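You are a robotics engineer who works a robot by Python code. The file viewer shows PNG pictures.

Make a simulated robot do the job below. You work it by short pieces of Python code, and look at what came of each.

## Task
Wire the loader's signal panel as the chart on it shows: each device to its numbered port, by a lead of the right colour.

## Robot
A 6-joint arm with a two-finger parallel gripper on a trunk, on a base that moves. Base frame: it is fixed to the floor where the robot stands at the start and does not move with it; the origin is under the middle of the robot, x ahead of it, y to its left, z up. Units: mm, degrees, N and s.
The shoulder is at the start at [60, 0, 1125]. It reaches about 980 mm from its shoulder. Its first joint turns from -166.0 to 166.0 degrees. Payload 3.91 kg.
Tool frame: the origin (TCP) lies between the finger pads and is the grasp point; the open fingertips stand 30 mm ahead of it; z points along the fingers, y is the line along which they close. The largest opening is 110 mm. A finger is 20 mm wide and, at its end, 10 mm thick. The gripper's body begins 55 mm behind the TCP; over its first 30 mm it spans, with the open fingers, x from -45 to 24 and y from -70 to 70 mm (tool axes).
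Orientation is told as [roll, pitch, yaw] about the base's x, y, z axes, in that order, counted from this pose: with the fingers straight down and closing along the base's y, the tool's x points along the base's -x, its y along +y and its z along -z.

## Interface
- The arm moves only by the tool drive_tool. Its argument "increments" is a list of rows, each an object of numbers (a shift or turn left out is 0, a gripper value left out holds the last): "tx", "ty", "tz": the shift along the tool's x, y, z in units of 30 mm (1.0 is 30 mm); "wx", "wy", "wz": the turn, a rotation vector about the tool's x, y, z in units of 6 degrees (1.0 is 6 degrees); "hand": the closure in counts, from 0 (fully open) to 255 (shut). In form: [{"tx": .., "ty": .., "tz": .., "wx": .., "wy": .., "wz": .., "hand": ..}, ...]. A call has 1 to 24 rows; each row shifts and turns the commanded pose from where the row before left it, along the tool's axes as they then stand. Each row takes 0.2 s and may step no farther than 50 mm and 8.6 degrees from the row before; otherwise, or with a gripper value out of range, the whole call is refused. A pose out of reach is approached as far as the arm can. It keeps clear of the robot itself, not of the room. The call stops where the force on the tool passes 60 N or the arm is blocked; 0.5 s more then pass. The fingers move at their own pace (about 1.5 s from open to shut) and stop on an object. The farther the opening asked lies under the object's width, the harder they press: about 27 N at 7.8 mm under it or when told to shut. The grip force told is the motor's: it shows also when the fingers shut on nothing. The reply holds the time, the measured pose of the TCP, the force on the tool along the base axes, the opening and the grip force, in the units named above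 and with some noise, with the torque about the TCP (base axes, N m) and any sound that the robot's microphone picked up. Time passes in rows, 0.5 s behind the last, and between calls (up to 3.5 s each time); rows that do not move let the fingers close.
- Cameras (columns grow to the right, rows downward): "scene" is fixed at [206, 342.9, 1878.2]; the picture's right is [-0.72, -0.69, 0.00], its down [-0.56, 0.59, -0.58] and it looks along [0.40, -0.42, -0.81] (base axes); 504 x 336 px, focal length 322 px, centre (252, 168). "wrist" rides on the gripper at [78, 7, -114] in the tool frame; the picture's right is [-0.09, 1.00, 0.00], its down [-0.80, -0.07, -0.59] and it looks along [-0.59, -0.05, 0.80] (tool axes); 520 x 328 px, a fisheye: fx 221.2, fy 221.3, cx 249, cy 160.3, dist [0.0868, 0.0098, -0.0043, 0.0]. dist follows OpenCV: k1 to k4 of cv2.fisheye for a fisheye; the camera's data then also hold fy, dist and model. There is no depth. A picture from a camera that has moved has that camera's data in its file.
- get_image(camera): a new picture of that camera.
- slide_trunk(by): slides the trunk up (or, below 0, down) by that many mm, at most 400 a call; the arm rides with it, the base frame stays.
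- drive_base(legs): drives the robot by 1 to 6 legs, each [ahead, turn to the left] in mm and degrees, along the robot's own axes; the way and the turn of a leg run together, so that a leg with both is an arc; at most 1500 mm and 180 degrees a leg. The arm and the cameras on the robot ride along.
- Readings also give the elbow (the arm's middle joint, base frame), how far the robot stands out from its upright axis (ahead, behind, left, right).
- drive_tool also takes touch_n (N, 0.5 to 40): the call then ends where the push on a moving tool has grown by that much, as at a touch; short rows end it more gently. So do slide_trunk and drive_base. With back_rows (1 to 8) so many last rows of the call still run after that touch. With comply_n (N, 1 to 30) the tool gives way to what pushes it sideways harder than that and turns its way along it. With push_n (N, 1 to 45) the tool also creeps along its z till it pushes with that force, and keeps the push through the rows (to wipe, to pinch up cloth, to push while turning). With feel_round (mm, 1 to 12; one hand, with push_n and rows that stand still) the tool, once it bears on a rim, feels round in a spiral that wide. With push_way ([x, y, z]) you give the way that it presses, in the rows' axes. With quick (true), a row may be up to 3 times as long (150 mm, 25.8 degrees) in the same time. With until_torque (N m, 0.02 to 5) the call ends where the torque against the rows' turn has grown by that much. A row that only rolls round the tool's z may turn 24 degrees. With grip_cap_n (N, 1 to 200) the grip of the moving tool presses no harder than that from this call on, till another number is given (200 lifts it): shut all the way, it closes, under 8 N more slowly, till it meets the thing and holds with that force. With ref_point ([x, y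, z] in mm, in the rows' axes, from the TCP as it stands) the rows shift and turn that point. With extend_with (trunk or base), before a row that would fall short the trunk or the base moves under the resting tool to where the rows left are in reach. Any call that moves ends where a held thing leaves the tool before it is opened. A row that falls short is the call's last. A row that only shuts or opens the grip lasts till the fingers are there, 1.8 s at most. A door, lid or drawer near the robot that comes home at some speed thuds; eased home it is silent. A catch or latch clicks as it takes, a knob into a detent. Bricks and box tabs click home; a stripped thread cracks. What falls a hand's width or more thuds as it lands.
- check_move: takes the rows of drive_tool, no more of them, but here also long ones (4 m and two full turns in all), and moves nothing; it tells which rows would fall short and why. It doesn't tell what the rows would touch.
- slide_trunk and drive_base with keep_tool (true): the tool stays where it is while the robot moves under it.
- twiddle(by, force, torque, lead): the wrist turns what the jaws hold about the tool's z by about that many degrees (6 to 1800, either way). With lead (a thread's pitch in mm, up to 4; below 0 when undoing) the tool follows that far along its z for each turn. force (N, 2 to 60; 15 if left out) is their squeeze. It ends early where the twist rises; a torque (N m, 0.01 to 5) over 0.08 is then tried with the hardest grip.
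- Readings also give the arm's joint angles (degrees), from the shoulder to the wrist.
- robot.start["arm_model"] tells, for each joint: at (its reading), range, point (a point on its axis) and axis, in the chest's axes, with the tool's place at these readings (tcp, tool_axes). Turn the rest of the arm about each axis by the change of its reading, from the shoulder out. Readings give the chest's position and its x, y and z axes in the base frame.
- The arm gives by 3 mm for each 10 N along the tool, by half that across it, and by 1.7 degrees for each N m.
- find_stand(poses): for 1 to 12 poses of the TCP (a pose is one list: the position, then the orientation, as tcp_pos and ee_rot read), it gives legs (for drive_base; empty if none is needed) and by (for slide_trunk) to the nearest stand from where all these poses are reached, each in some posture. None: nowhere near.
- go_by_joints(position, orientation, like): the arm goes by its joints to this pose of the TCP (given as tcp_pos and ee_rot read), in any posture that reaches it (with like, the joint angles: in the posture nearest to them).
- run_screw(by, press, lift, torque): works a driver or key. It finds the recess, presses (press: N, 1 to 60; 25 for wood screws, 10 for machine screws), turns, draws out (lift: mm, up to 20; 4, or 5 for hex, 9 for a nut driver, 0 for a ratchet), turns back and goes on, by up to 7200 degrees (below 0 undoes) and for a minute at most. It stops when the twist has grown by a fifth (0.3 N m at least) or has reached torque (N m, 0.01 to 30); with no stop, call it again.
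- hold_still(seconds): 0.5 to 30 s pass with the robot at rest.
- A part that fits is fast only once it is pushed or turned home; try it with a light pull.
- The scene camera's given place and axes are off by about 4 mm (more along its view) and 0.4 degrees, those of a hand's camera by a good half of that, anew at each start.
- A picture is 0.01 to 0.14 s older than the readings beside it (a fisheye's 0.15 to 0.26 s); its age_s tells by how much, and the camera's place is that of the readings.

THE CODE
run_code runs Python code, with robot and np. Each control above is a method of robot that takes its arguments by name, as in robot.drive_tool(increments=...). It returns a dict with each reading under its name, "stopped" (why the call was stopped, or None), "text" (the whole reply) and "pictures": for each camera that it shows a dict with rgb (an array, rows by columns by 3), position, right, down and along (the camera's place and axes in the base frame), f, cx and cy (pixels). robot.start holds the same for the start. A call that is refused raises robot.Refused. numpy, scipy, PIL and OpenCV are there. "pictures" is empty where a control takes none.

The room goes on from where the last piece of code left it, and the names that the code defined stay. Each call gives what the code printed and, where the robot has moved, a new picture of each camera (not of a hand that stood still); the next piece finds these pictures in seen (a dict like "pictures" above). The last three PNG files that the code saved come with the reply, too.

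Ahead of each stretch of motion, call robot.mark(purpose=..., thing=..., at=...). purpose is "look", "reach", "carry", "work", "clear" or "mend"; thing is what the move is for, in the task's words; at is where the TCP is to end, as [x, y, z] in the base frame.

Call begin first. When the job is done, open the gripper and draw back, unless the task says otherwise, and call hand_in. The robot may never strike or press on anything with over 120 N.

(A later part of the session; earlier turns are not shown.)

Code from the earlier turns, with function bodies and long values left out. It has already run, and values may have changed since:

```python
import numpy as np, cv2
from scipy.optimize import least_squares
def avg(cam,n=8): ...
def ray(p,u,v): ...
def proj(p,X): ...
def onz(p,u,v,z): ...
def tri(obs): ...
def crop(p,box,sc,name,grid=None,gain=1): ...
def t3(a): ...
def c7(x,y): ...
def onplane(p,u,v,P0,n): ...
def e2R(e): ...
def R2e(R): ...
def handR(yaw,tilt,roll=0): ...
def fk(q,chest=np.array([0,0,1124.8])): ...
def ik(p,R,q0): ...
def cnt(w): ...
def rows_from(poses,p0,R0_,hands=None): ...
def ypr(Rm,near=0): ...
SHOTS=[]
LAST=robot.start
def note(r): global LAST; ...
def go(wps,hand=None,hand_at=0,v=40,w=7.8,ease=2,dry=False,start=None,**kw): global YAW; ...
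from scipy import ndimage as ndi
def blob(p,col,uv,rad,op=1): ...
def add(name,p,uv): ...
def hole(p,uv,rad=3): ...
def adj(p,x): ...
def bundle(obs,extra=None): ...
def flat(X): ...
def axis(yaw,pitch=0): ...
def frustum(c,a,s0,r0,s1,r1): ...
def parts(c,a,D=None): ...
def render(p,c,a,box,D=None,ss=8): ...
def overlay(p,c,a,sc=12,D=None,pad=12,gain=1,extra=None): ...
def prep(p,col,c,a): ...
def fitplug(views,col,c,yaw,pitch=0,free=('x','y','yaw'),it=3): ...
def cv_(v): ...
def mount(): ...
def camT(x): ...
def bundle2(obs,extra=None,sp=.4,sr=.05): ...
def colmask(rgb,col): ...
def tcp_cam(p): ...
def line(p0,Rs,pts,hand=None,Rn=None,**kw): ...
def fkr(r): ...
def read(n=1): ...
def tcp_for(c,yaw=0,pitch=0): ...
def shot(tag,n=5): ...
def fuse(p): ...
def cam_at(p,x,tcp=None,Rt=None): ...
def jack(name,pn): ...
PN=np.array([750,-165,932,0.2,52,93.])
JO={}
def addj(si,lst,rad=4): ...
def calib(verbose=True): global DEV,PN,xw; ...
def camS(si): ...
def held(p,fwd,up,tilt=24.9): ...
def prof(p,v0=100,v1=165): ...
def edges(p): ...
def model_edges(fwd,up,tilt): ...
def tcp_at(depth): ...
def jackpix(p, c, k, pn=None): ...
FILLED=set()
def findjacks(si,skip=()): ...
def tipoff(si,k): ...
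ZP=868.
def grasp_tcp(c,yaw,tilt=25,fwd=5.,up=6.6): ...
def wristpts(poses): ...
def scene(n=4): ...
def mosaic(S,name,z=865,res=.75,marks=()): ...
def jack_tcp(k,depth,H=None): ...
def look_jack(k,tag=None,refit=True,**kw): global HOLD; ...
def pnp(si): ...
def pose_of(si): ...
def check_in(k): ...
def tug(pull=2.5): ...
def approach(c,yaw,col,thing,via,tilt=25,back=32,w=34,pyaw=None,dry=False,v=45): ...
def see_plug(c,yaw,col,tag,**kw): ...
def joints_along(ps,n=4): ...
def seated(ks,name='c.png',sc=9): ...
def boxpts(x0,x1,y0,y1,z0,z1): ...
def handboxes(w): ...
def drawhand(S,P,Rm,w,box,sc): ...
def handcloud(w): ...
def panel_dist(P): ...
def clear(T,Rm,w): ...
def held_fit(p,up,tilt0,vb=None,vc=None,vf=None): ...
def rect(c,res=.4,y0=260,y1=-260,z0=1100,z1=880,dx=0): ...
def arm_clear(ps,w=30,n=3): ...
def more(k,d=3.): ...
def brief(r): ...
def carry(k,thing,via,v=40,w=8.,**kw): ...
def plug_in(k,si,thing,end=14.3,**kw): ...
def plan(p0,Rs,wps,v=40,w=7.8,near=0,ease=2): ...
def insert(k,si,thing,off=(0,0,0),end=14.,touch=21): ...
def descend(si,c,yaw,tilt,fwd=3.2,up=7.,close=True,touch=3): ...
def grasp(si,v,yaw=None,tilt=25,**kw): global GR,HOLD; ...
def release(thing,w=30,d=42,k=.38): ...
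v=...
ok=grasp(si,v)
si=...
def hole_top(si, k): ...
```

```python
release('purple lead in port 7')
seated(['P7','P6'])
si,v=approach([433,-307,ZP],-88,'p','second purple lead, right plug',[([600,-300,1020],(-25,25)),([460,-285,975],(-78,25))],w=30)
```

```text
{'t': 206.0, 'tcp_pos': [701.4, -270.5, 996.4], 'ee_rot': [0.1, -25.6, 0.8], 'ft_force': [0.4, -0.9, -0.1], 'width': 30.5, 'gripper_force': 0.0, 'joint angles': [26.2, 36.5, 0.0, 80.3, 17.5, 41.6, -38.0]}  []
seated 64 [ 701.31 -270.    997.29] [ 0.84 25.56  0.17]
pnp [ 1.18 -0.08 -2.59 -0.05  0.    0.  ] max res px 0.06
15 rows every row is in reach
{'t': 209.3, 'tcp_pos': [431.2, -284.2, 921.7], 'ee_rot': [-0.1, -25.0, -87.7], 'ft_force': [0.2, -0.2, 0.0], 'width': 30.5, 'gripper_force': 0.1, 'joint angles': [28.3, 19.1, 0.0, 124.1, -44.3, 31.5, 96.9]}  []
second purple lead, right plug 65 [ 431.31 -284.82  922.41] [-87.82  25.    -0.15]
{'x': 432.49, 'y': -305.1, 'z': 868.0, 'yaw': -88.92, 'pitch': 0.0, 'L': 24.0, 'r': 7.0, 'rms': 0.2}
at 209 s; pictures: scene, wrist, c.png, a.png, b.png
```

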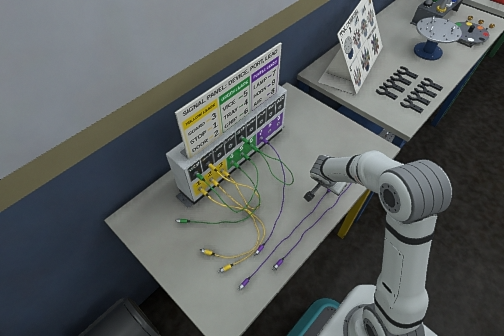

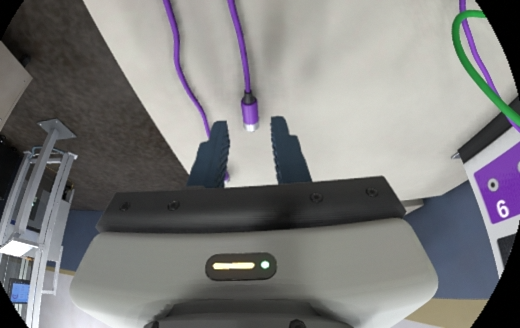

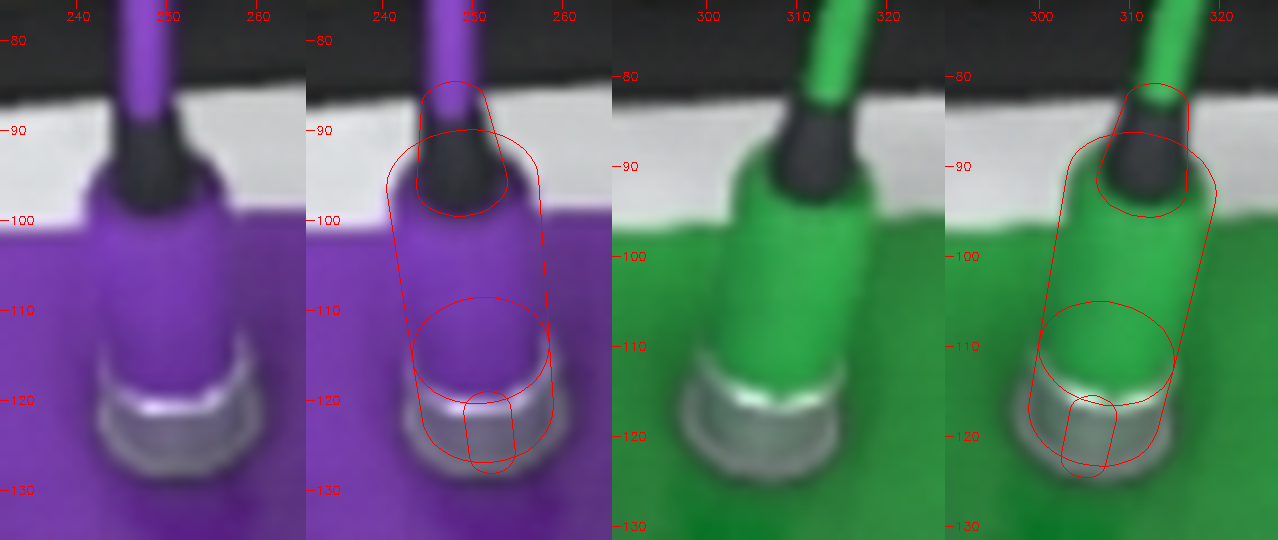

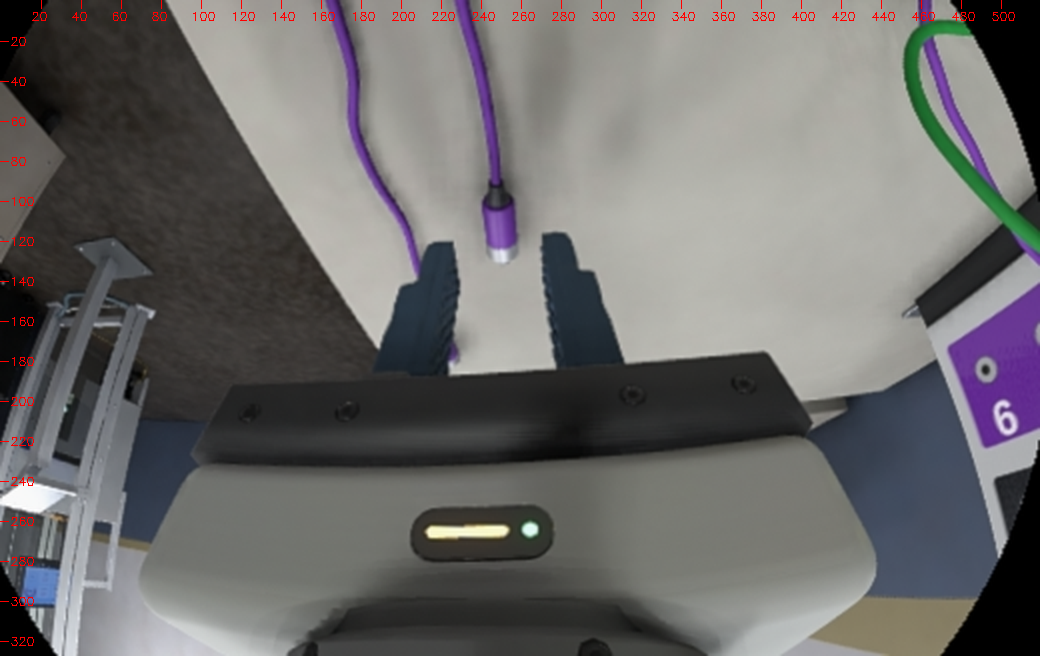

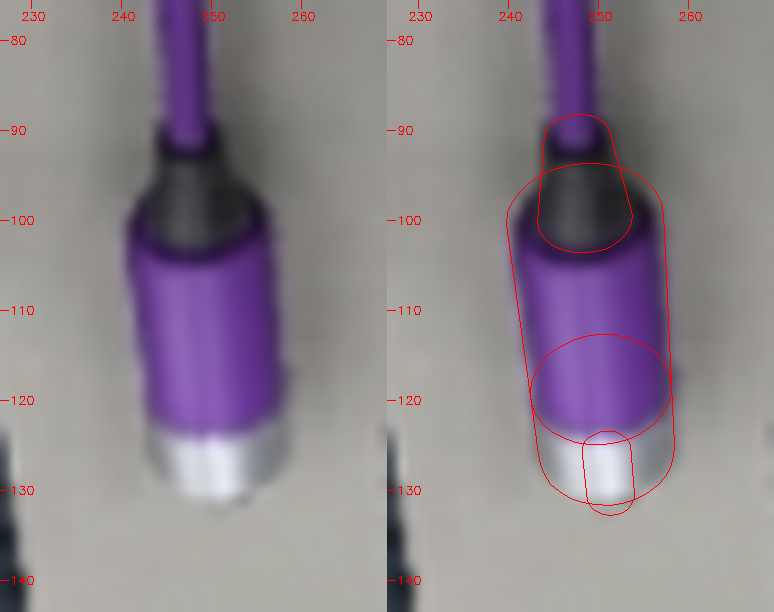

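```python
def look2(k,si):
    h=hole_top(si,k); JO[(si,k)]=h; pnp(si); print('tip off',tipoff(si,k))
ok=grasp(si,v); print(ok)
if ok:
    si=carry('P8','second purple lead to port 8',[([433,-335,945],(-86,25)),([480,-430,1000],(-58,25)),([605,-385,1000],(-20,25)),([662,-326,968],(-2,25))],v=38)
    look2('P8',si)
    mosaic(scene(),'c.png')
```

```text
{'t': 212.4, 'tcp_pos': [432.1, -298.5, 892.0], 'ee_rot': [-0.1, -24.9, -88.8], 'ft_force': [0.0, -0.4, 1.0], 'width': 30.4, 'gripper_force': 0.0, 'joint angles': [29.7, 23.5, 0.0, 123.5, -49.2, 28.7, 102.0]} stopped in row 12: the force on the tool changed by as much  []
target [ 432.37 -298.69  892.61] at [ 432.88 -298.36  892.55] lowest corner 861.0
{'t': 213.4, 'tcp_pos': [431.6, -297.3, 891.3], 'ee_rot': [-0.1, -24.9, -88.8], 'ft_force': [1.4, 1.1, 1.6], 'width': 12.8, 'gripper_force': 27.0, 'joint angles': [29.8, 23.4, 0.0, 123.6, -49.2, 28.7, 102.1]}  []
closed 66 [ 431.87 -298.56  892.6 ] [-88.87  24.97  -0.14]
[(109.25, 51), (111.5, 22), (124.5, 22), (144.75, 96), (151.5, 46)]
True
18 rows every row is in reach
min clearance 39.2
{'t': 217.2, 'tcp_pos': [687.7, -323.0, 958.6], 'ee_rot': [-0.4, -24.8, 0.4], 'ft_force': [0.2, -0.6, -0.6], 'width': 12.9, 'gripper_force': 27.1, 'joint angles': [30.7, 40.6, 0.0, 78.9, 19.2, 40.3, -43.5]}  []
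P8 pre 67 [ 688.42 -322.44  960.03] [ 0.34 24.85 -0.31]
jacks ['P9']
[(104.25, 14), (107.75, 40), (122.25, 35), (126.0, 12), (144.25, 104), (145.75, 34), (151.5, 35), (156.5, 44)]
edges 122.25 144.25 151.5 model [122.16 144.72 151.4 ] fwd,tilt [ 3.71 25.59]
tip off [-23.02  -1.98   0.62]
hole [256.61 162.15   3.51] predicted [255.34 161.23] rms 0.04807835830192767
pnp [-0.92 -1.13 -0.49 -0.01  0.01 -0.01] max res px 0.06
tip off [-23.95  -3.11   0.12]
at 217 s; pictures: scene, wrist, a.png, b.png, c.png
```

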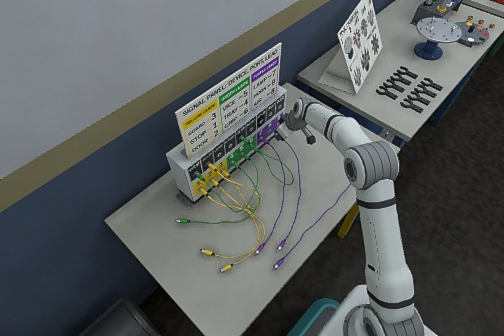

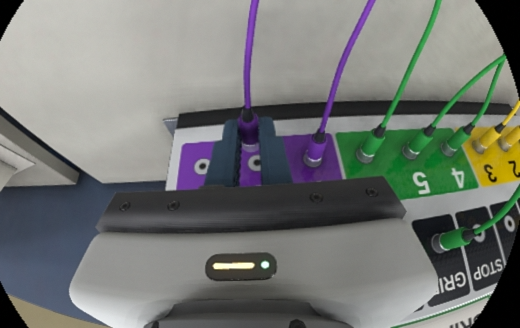

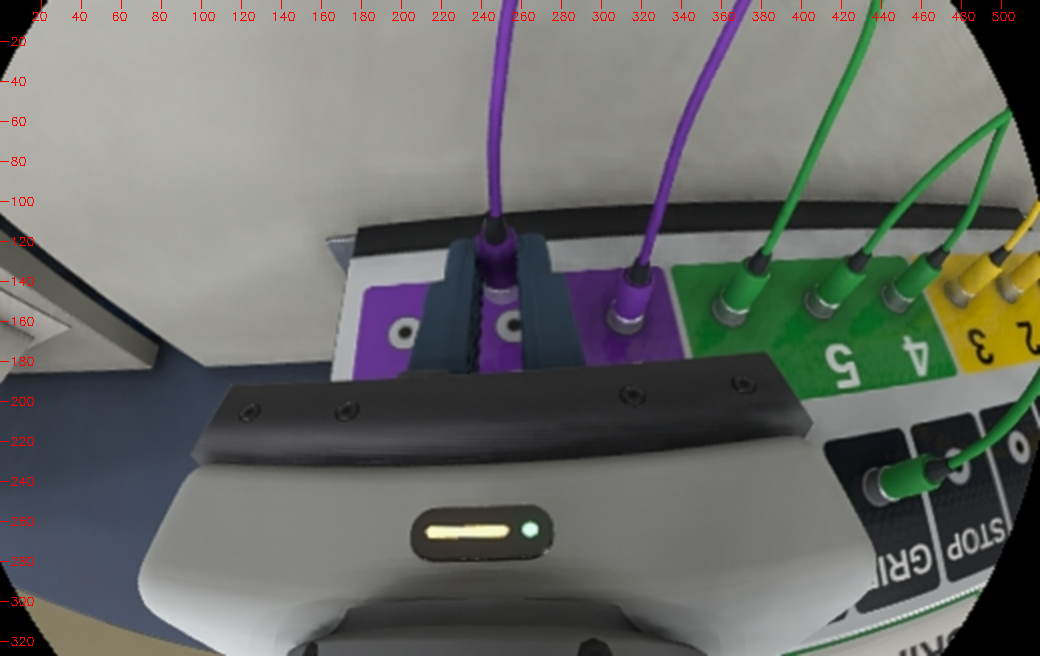

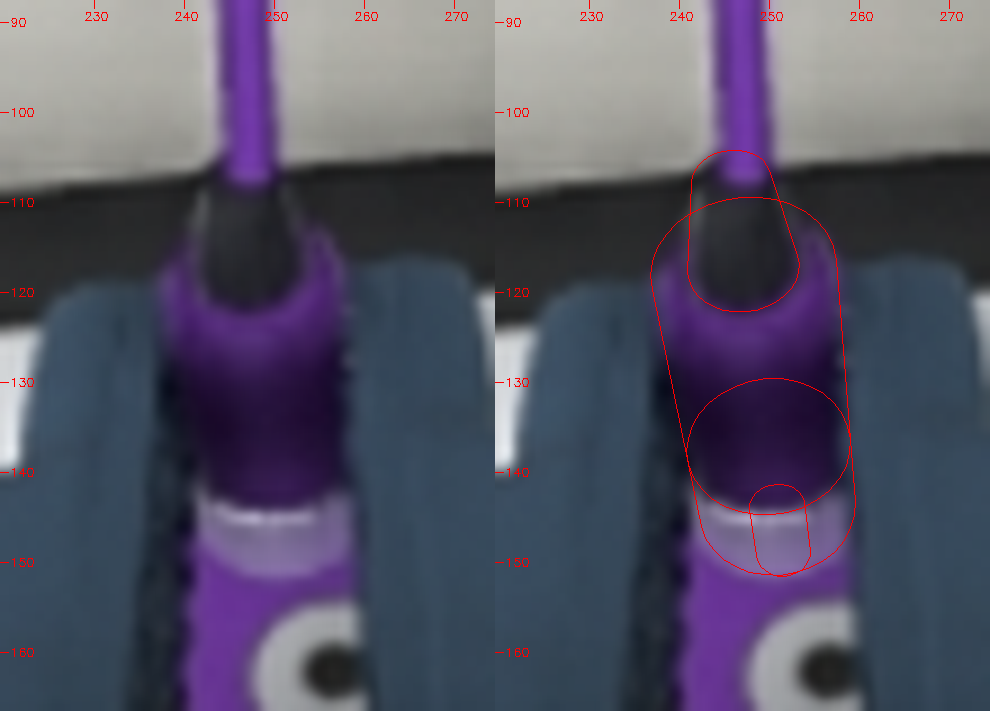

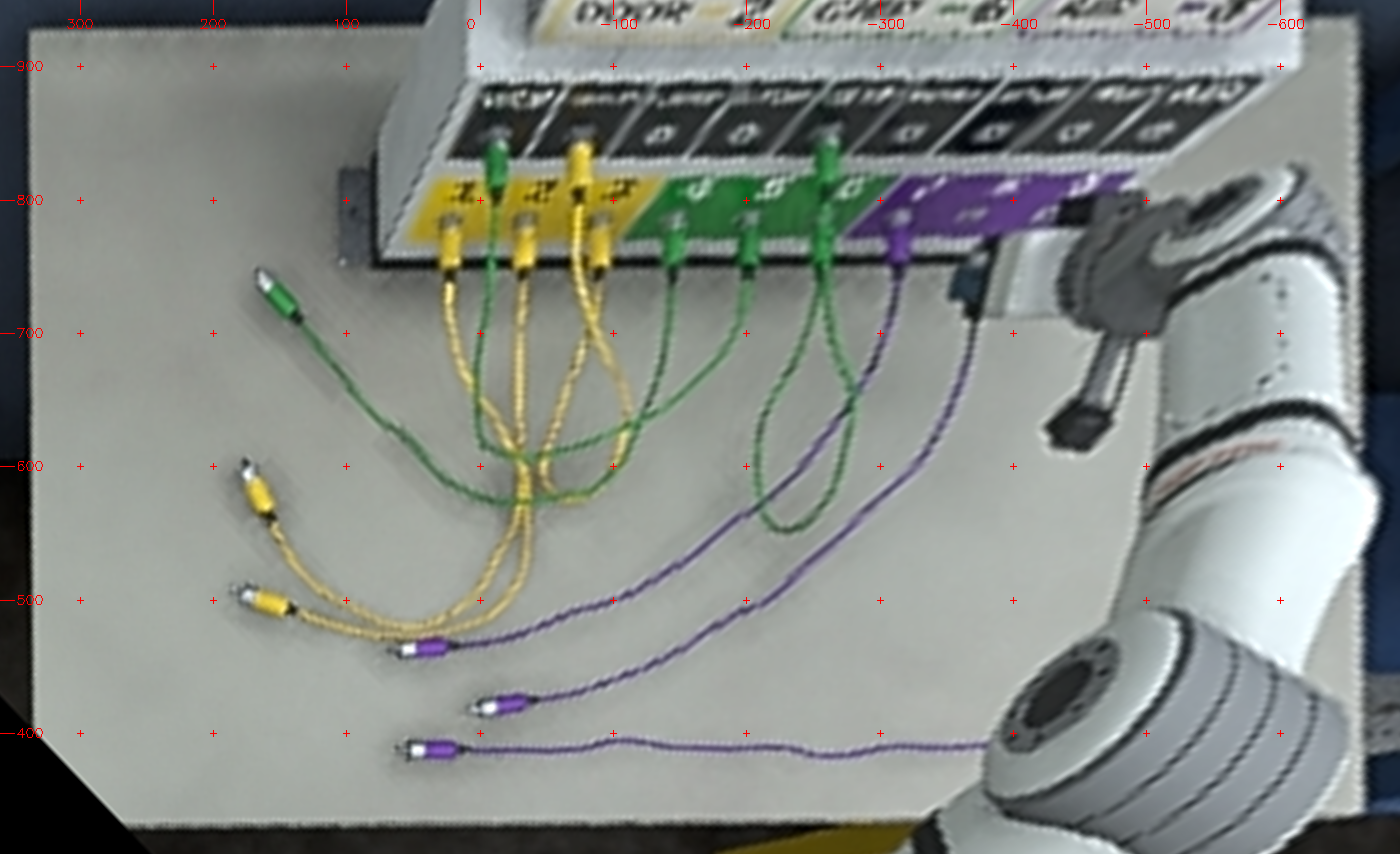

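```python
r=note(robot.hold_still(seconds=.5))
si=look_jack('P8'); look2('P8',si)
plug_in('P8',si,'second purple lead into port 8',end=14.5,touch=22)
```

```text
P8 pre 68 [ 688.35 -322.49  960.08] [ 0.34 24.85 -0.31]
jacks ['P9']
[(108.75, 41), (122.25, 35), (126.5, 12), (129.0, 12), (144.25, 115), (145.75, 44), (151.5, 34), (156.25, 52), (161.0, 17)]
edges 122.25 144.25 151.5 model [122.16 144.72 151.4 ] fwd,tilt [ 3.71 25.59]
tip off [-23.1   -2.03   0.67]
hole [255.97 162.34   3.58] predicted [255.4  161.21] rms 0.05967720048895902
pnp [-0.05 -0.42 -1.1  -0.01  0.01  0.  ] max res px 0.08
tip off [-23.15  -2.45  -0.44]
{'t': 221.2, 'tcp_pos': [719.0, -320.9, 959.3], 'ee_rot': [0.1, -24.8, 1.0], 'ft_force': [-18.4, 1.2, 2.7], 'width': 12.8, 'gripper_force': 27.1, 'joint angles': [29.3, 44.9, 0.0, 71.1, 17.9, 43.8, -41.1]}  ['heard: snap']
P8 in 69 [ 717.34 -320.58  958.59] [ 1.01 24.78  0.12]
tip off [ 5.86  0.6  -0.86] [(108.5, 48), (122.25, 40), (123.75, 14), (125.75, 12), (144.25, 127), (145.75, 66), (151.5, 15), (153.75, 30)]
snap True push 18.4
at 221 s; pictures: scene, wrist, b.png, c.png, a.png
```

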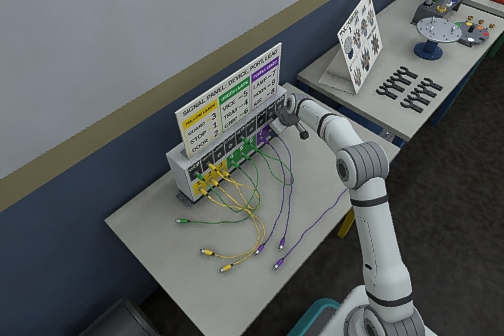

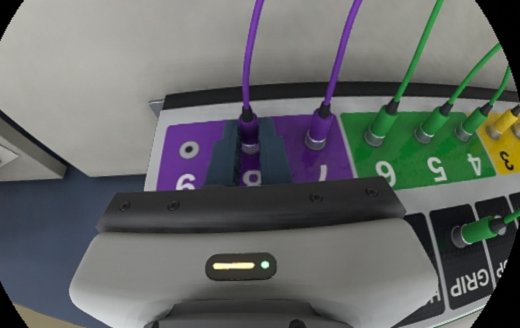

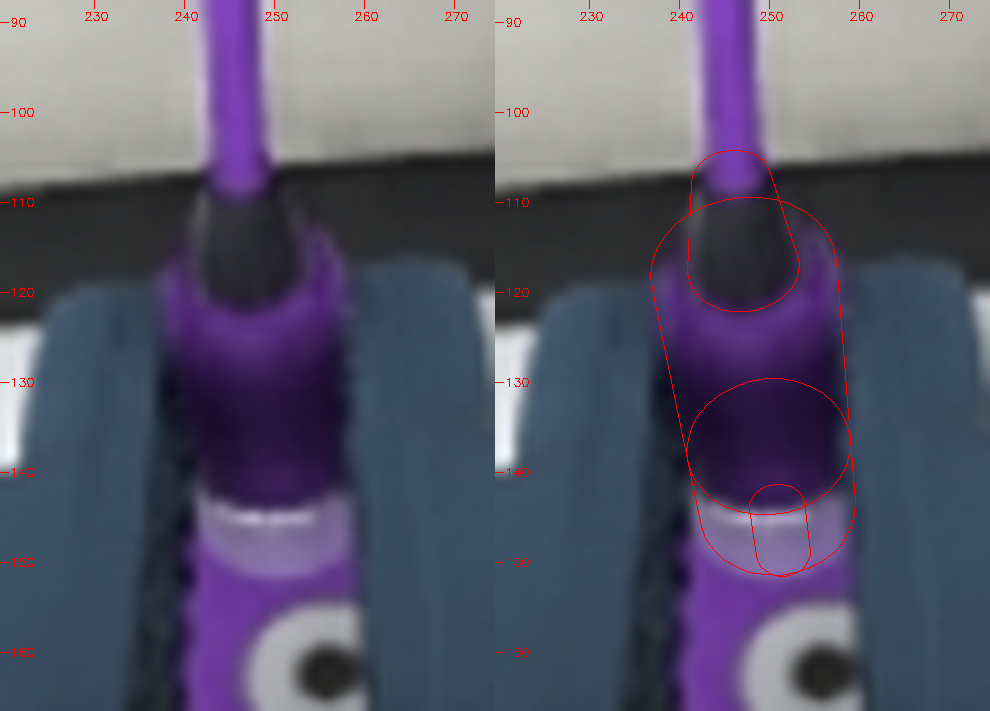

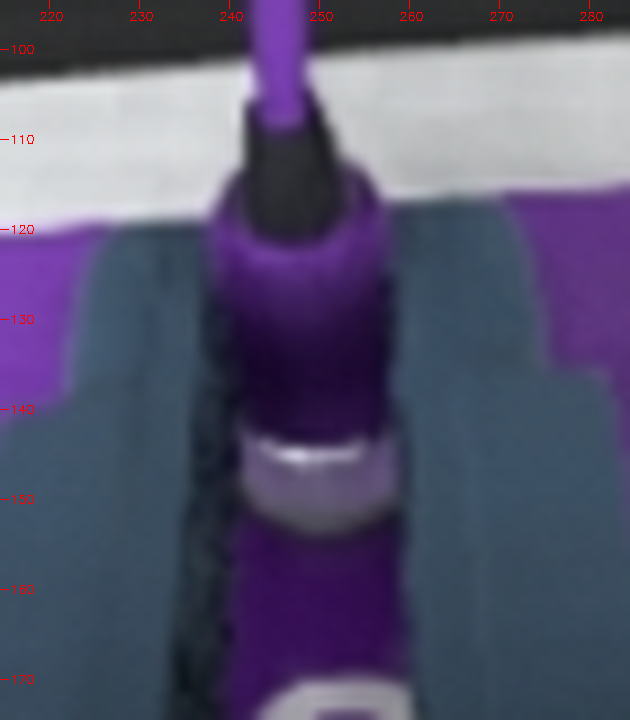

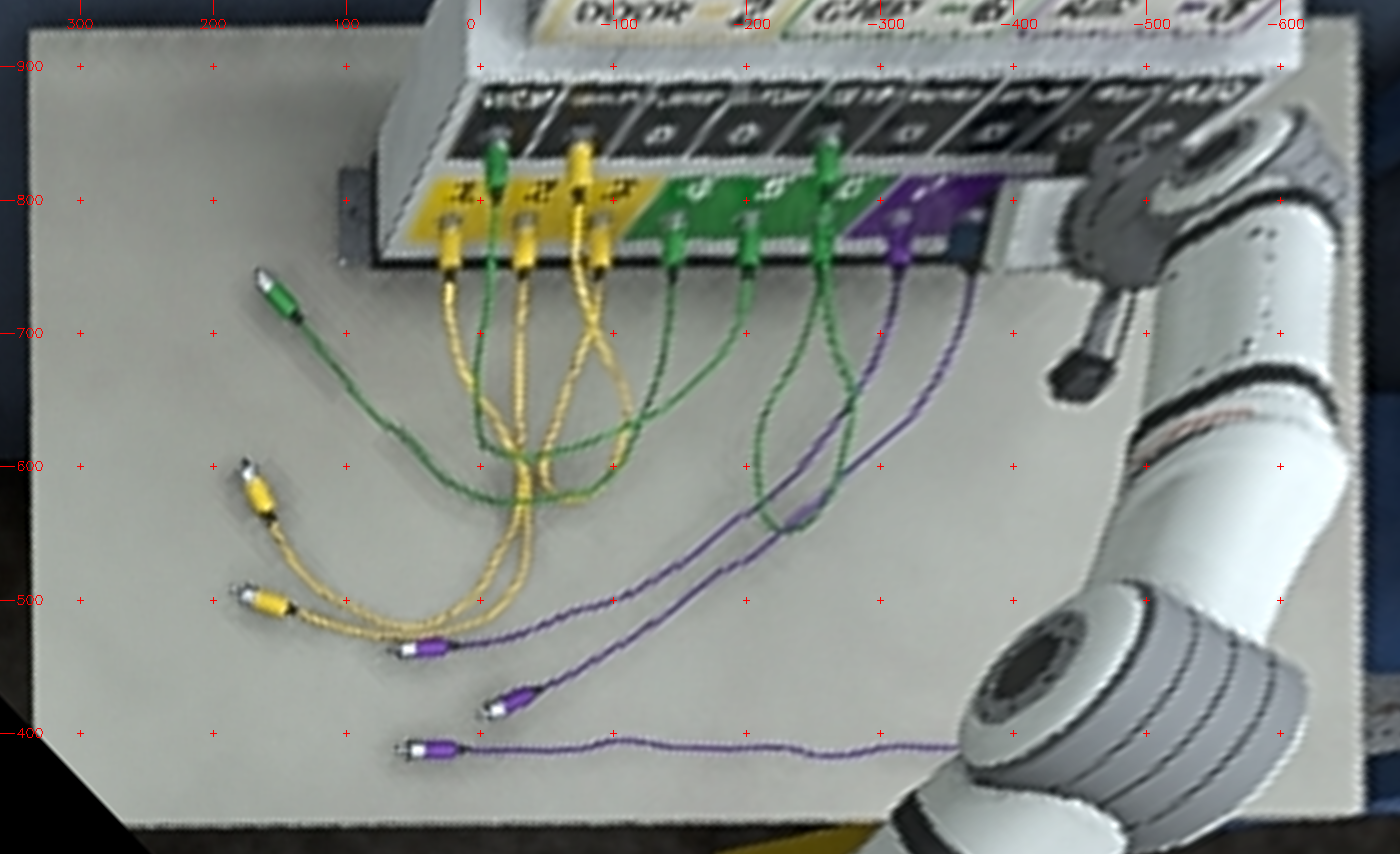

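```python
def carry(k,thing,via,v=40,w=8.,**kw):
    T,ang=jack_tcp(k,-22); T=T+[0,1.5,1.]; wps=via+[(T,ang)]
    ps=go(wps,dry=True,v=v,w=w); m=min(clear(p,Rm,14)[0] for p,Rm in ps); print('min clearance',m); assert m>8
    robot.mark(purpose='carry',thing=thing,at=[float(x) for x in jack_tcp(k,7)[0]])
    r=go(wps,v=v,w=w); note(robot.hold_still(seconds=.5)); si=look_jack(k,**kw); look2(k,si); return si
release('purple lead in port 8')
seated(['P8','P7'])
si,v=approach([391,-424,ZP],-89,'p','third purple lead, right plug',[([600,-360,1020],(-25,25)),([425,-400,975],(-78,25))],w=30)
```

```text
{'t': 223.3, 'tcp_pos': [701.3, -320.5, 995.7], 'ee_rot': [-0.1, -25.7, 1.0], 'ft_force': [0.4, 0.1, -0.7], 'width': 30.5, 'gripper_force': 0.1, 'joint angles': [30.4, 39.9, 0.0, 74.4, 18.6, 44.8, -42.2]}  []
seated 70 [ 700.31 -321.88  995.3 ] [ 0.99 25.74 -0.12]
pnp [ 1.74 -0.14 -2.   -0.03  0.01 -0.02] max res px 0.05
15 rows every row is in reach
{'t': 226.5, 'tcp_pos': [391.7, -399.6, 921.1], 'ee_rot': [0.2, -24.9, -88.7], 'ft_force': [0.4, 0.2, 0.3], 'width': 30.5, 'gripper_force': 0.0, 'joint angles': [43.7, 22.9, 0.0, 117.8, -40.7, 26.9, 79.7]}  []
third purple lead, right plug 71 [ 390.65 -400.16  920.91] [-88.76  24.91   0.2 ]
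{'x': 389.37, 'y': -423.97, 'z': 868.0, 'yaw': -89.63, 'pitch': 0.0, 'L': 24.0, 'r': 7.0, 'rms': 0.21}
at 227 s; pictures: scene, wrist, c.png, a.png, b.png
```

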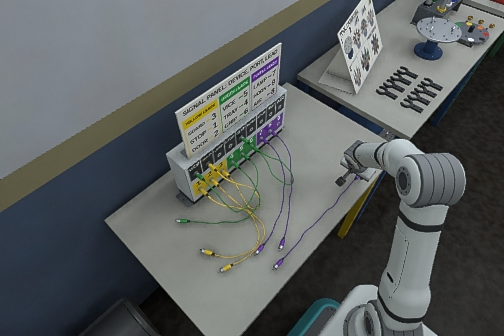

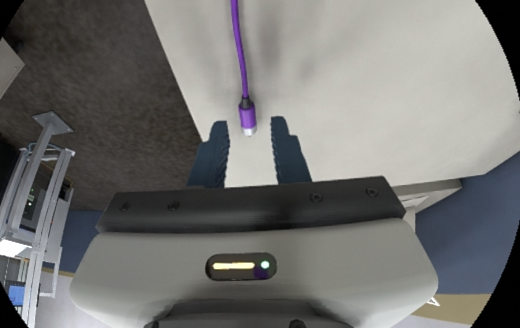

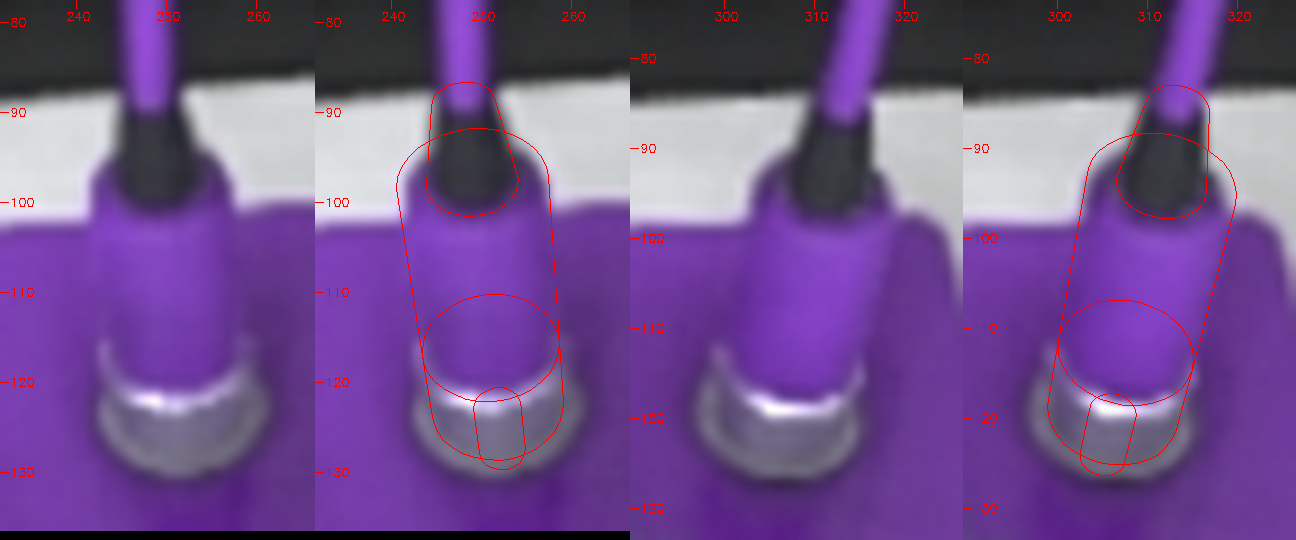

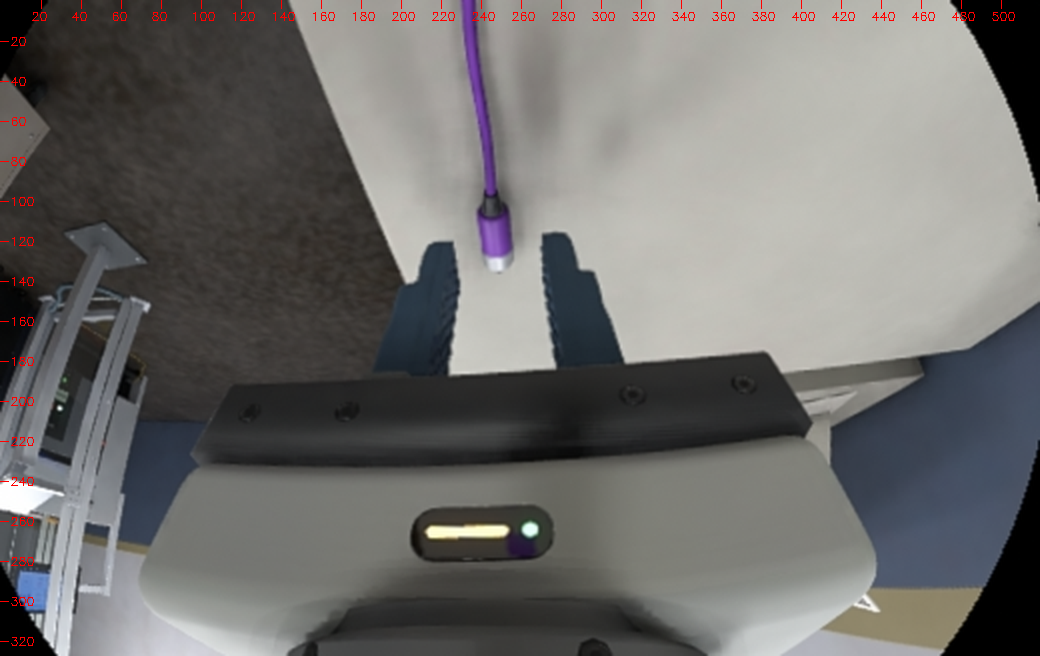

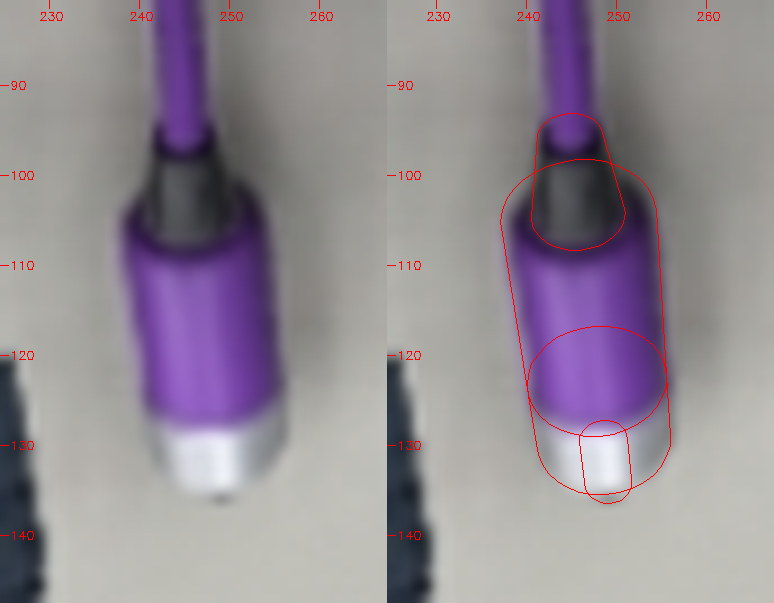

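```python
ok=grasp(si,v); print(ok)
if ok:
    si=carry('P9','third purple lead to port 9',[([392,-450,945],(-86,25)),([460,-510,1000],(-58,25)),([600,-440,1000],(-20,25)),([662,-378,968],(-2,25))],v=38)
    mosaic(scene(),'c.png')
```

```text
{'t': 229.9, 'tcp_pos': [389.4, -417.6, 892.4], 'ee_rot': [0.1, -24.8, -89.8], 'ft_force': [-0.4, 0.2, 1.6], 'width': 30.6, 'gripper_force': 0.1, 'joint angles': [45.3, 27.3, 0.0, 116.4, -45.0, 24.5, 83.8]} stopped in row 12: the force on the tool changed by as much  []
target [ 389.33 -417.56  892.61] at [ 389.23 -418.29  891.66] lowest corner 860.11
{'t': 230.9, 'tcp_pos': [389.4, -417.6, 892.3], 'ee_rot': [0.1, -24.8, -89.8], 'ft_force': [-0.9, -0.2, 0.2], 'width': 12.5, 'gripper_force': 26.7, 'joint angles': [45.3, 27.3, 0.0, 116.4, -45.0, 24.5, 83.8]}  []
closed 72 [ 388.95 -418.27  891.89] [-89.7   24.88   0.08]
[(109.5, 49), (111.75, 22), (123.0, 16), (125.25, 15), (144.75, 82), (151.5, 27)]
True
18 rows every row is in reach
min clearance 39.2
{'t': 234.7, 'tcp_pos': [689.0, -372.4, 959.0], 'ee_rot': [-0.1, -24.5, 0.4], 'ft_force': [0.6, 0.4, -0.7], 'width': 12.5, 'gripper_force': 27.1, 'joint angles': [34.4, 45.0, 0.0, 70.6, 19.2, 45.3, -46.0]}  []
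P9 pre 73 [ 689.49 -373.41  959.21] [ 0.38 24.52 -0.2 ]
jacks ['D6']
[(109.5, 29), (122.5, 34), (125.75, 13), (144.25, 107), (145.75, 38), (151.75, 29), (156.25, 57), (160.75, 47)]
edges 122.5 144.25 151.75 model [122.38 144.92 151.59] fwd,tilt [ 3.98 25.53]
tip off [-22.5   -0.66  -0.38]
hole [254.42 162.7    3.52] predicted [253.92 162.29] rms 0.062441422893159654
pnp [ 1.17 -0.46 -1.08 -0.01  0.02 -0.03] max res px 0.04
tip off [-21.34  -1.14  -1.47]
at 235 s; pictures: scene, wrist, a.png, b.png, c.png
```

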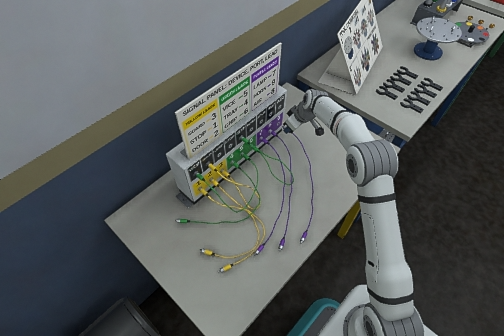

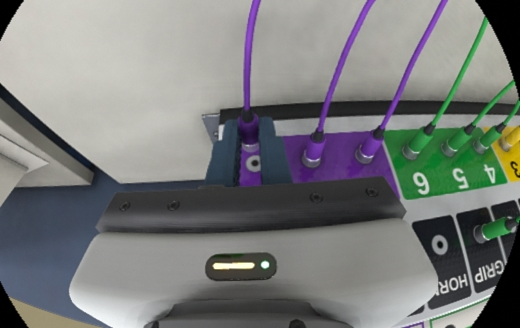

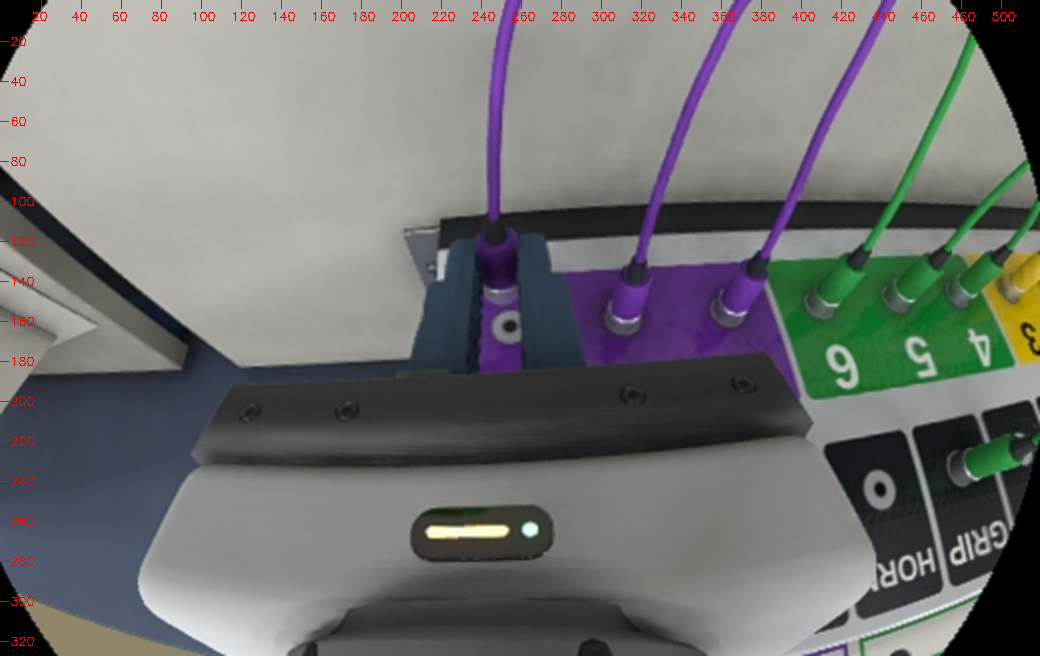

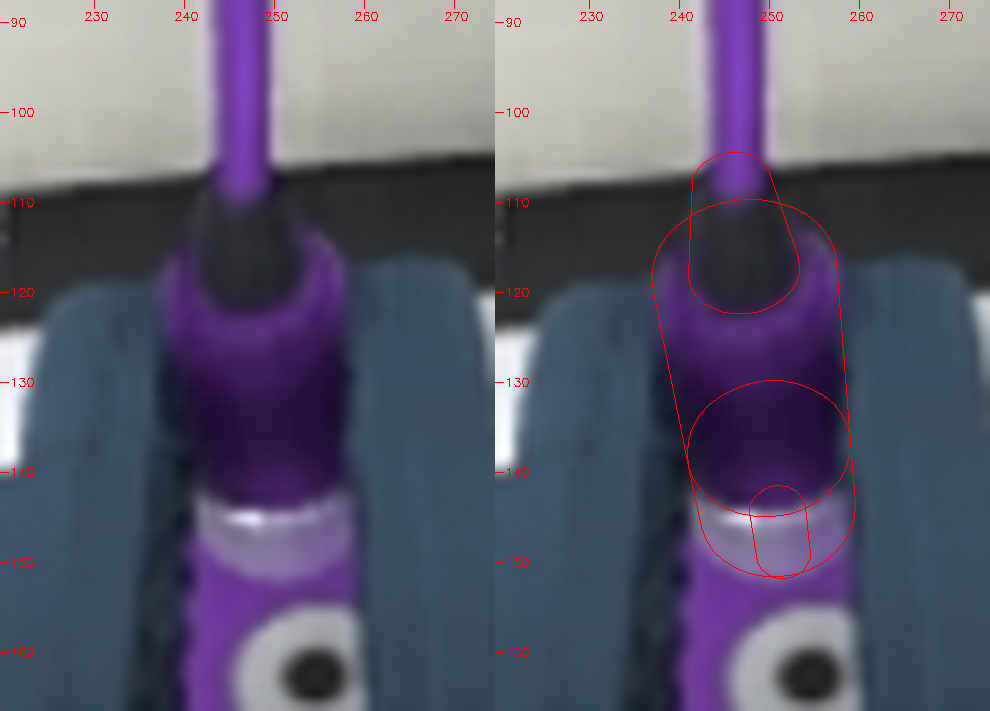

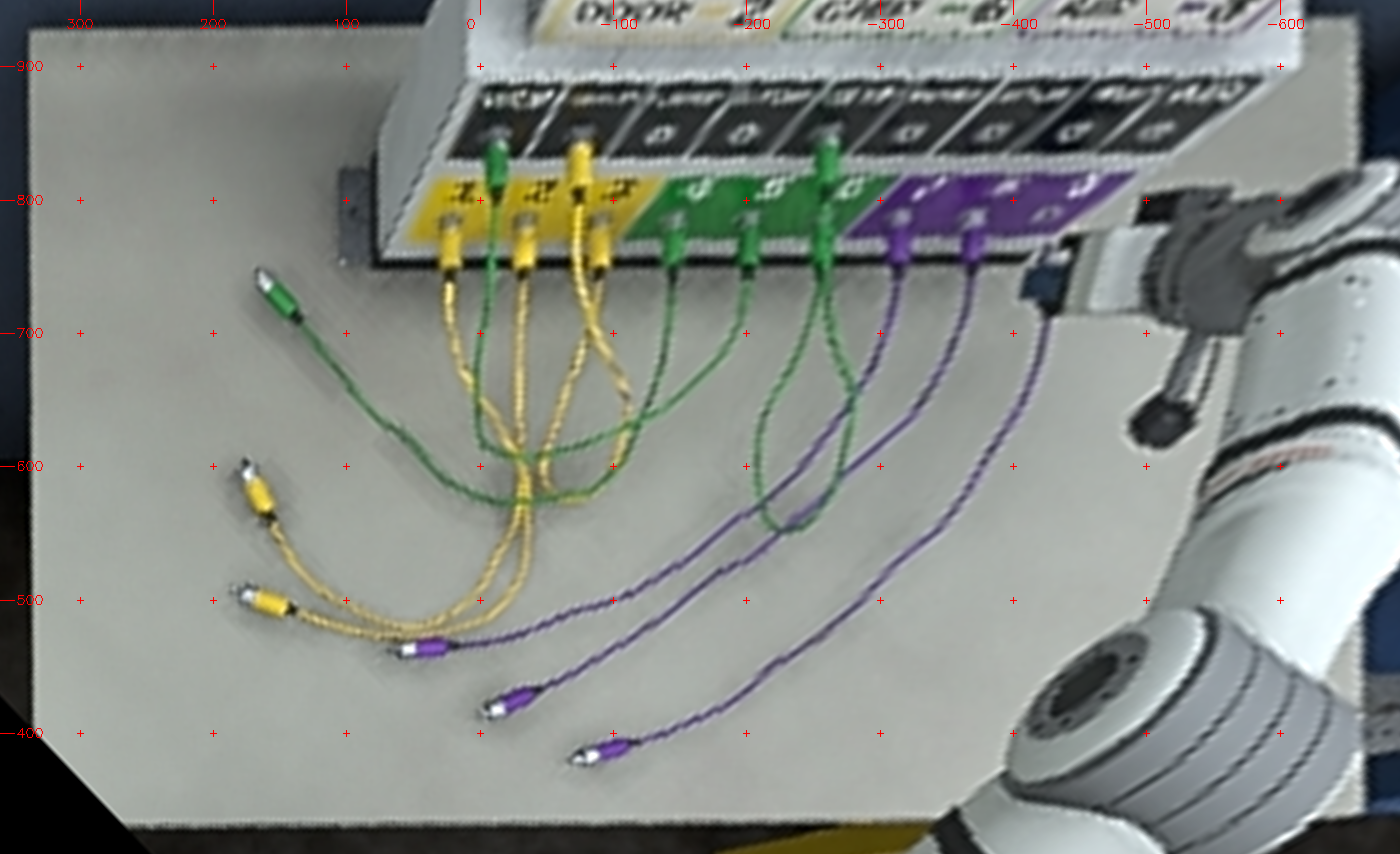

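```python
plug_in('P9',si,'third purple lead into port 9',end=14.5,touch=22)
```

```text
{'t': 238.6, 'tcp_pos': [718.8, -372.4, 959.0], 'ee_rot': [0.4, -24.7, 0.7], 'ft_force': [-15.3, 2.5, 0.5], 'width': 12.4, 'gripper_force': 26.8, 'joint angles': [33.1, 49.3, 0.0, 62.5, 18.4, 49.0, -43.8]}  ['heard: snap']
P9 in 74 [ 718.57 -371.09  959.27] [ 0.78 24.74  0.4 ]
tip off [ 6.67  2.32 -0.17] [(109.5, 32), (122.5, 52), (125.0, 21), (144.25, 123), (145.75, 57), (153.0, 24)]
snap True push 15.3
at 239 s; pictures: scene, wrist, c.png, a.png
```

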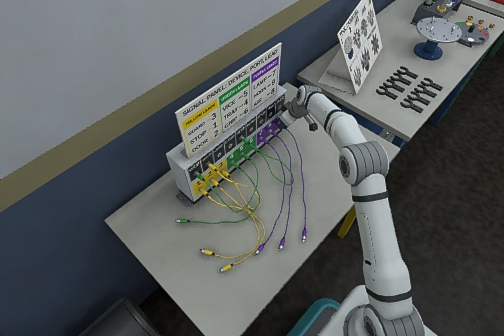

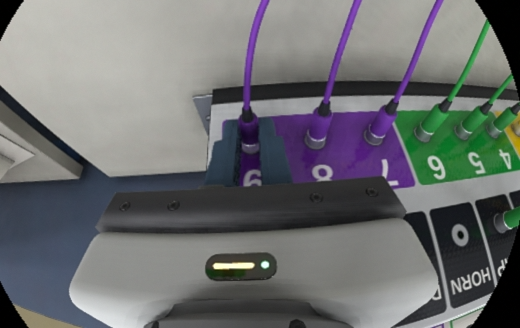

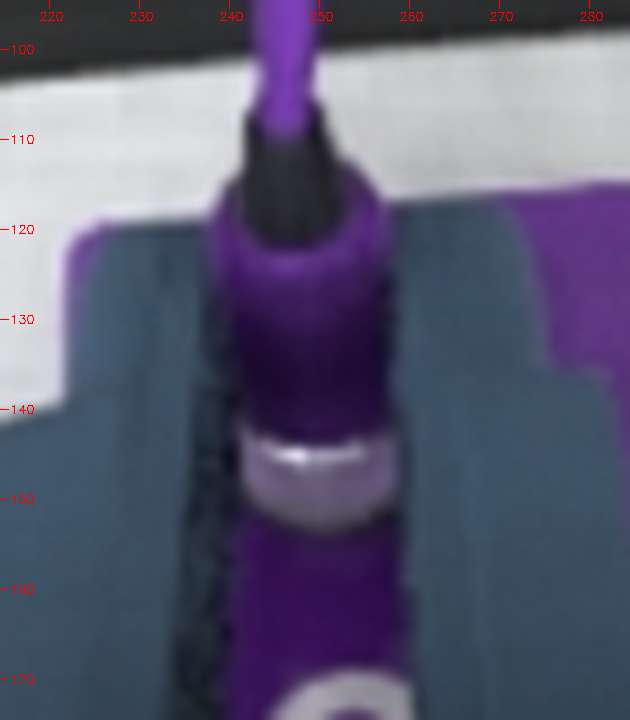

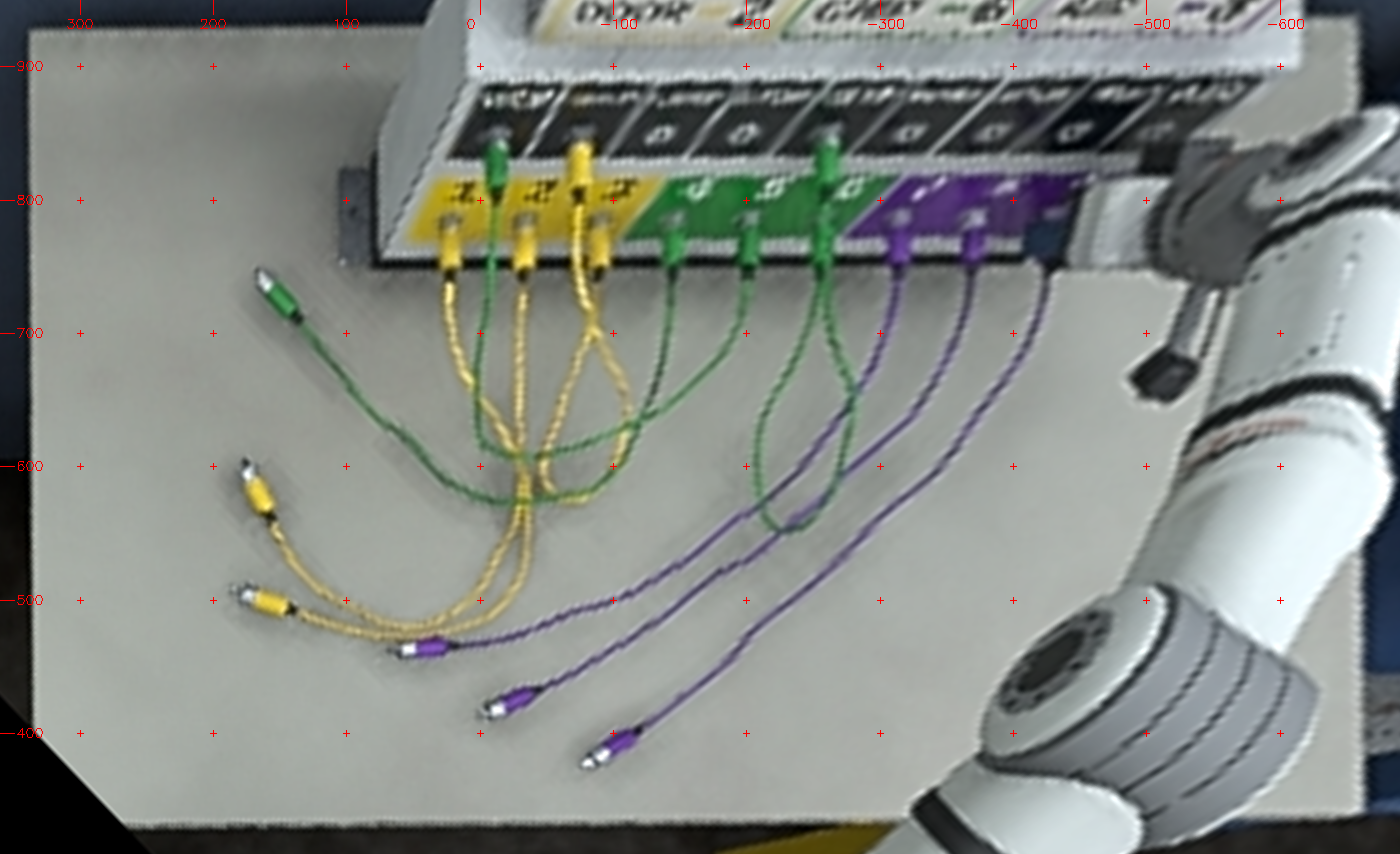

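```python
def plugs_clear(T,Rm,w,skip=()):
    H=T+handcloud(w)@Rm.T; n=axis(PN[3]); best=(1e9,None)
    for k in FILLED:
        if k in skip: continue
        J=jack(k,PN); s=np.clip((J-H)@n,0,60); d=np.linalg.norm(H-(J-s[:,None]*n),axis=1).min()-7
        if d<best[0]: best=(round(d,1),k)
    return best
release('purple lead in port 9')
seated(['P9','P8'])
Tg=grasp_tcp([728,150,ZP],26,25,3.2,7); pre=Tg+[-6,4,30]
wps=[([635,-300,1075],(2,25)),([610,-50,1110],(8,25)),([650,150,1070],(18,25)),([700,165,975],(25,25)),(pre,(26,25))]
ps=go(wps,dry=True,v=45)
for p,Rm in ps[1::2]+[(Tg,handR(26,25))]: print(p.round(),clear(p,Rm,34)[0],plugs_clear(p,Rm,34))
```

```text
{'t': 240.7, 'tcp_pos': [700.2, -371.6, 996.5], 'ee_rot': [0.3, -25.7, 0.8], 'ft_force': [-0.1, -0.2, 0.5], 'width': 30.8, 'gripper_force': 0.0, 'joint angles': [34.2, 44.2, 0.0, 66.3, 19.3, 49.7, -45.0]}  []
seated 75 [ 699.87 -373.14  997.32] [ 0.76 25.74  0.26]
21 rows every row is in reach
[ 674. -354. 1028.] 52.2 (np.float64(56.5), 'P9')
[ 633. -294. 1077.] 91.8 (np.float64(102.8), 'D5')
[ 619. -208. 1097.] 104.0 (np.float64(61.3), 'D5')
[ 612. -119. 1107.] 109.4 (np.float64(72.4), 'D5')
[ 611.  -30. 1110.] 108.6 (np.float64(74.6), 'D2')
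[ 621.   59. 1101.] 96.0 (np.float64(56.3), 'D1')
[ 644.  142. 1077.] 82.8 (np.float64(73.6), 'D1')
[ 687.  164. 1005.] 48.7 (np.float64(48.6), 'D1')
[713. 156. 936.] 26.9 (np.float64(26.4), 'D1')
[716. 151. 923.] 20.9 (np.float64(24.6), 'D1')
[722. 147. 893.] 14.4 (np.float64(24.9), 'P1')
at 241 s; pictures: scene, wrist, c.png
```

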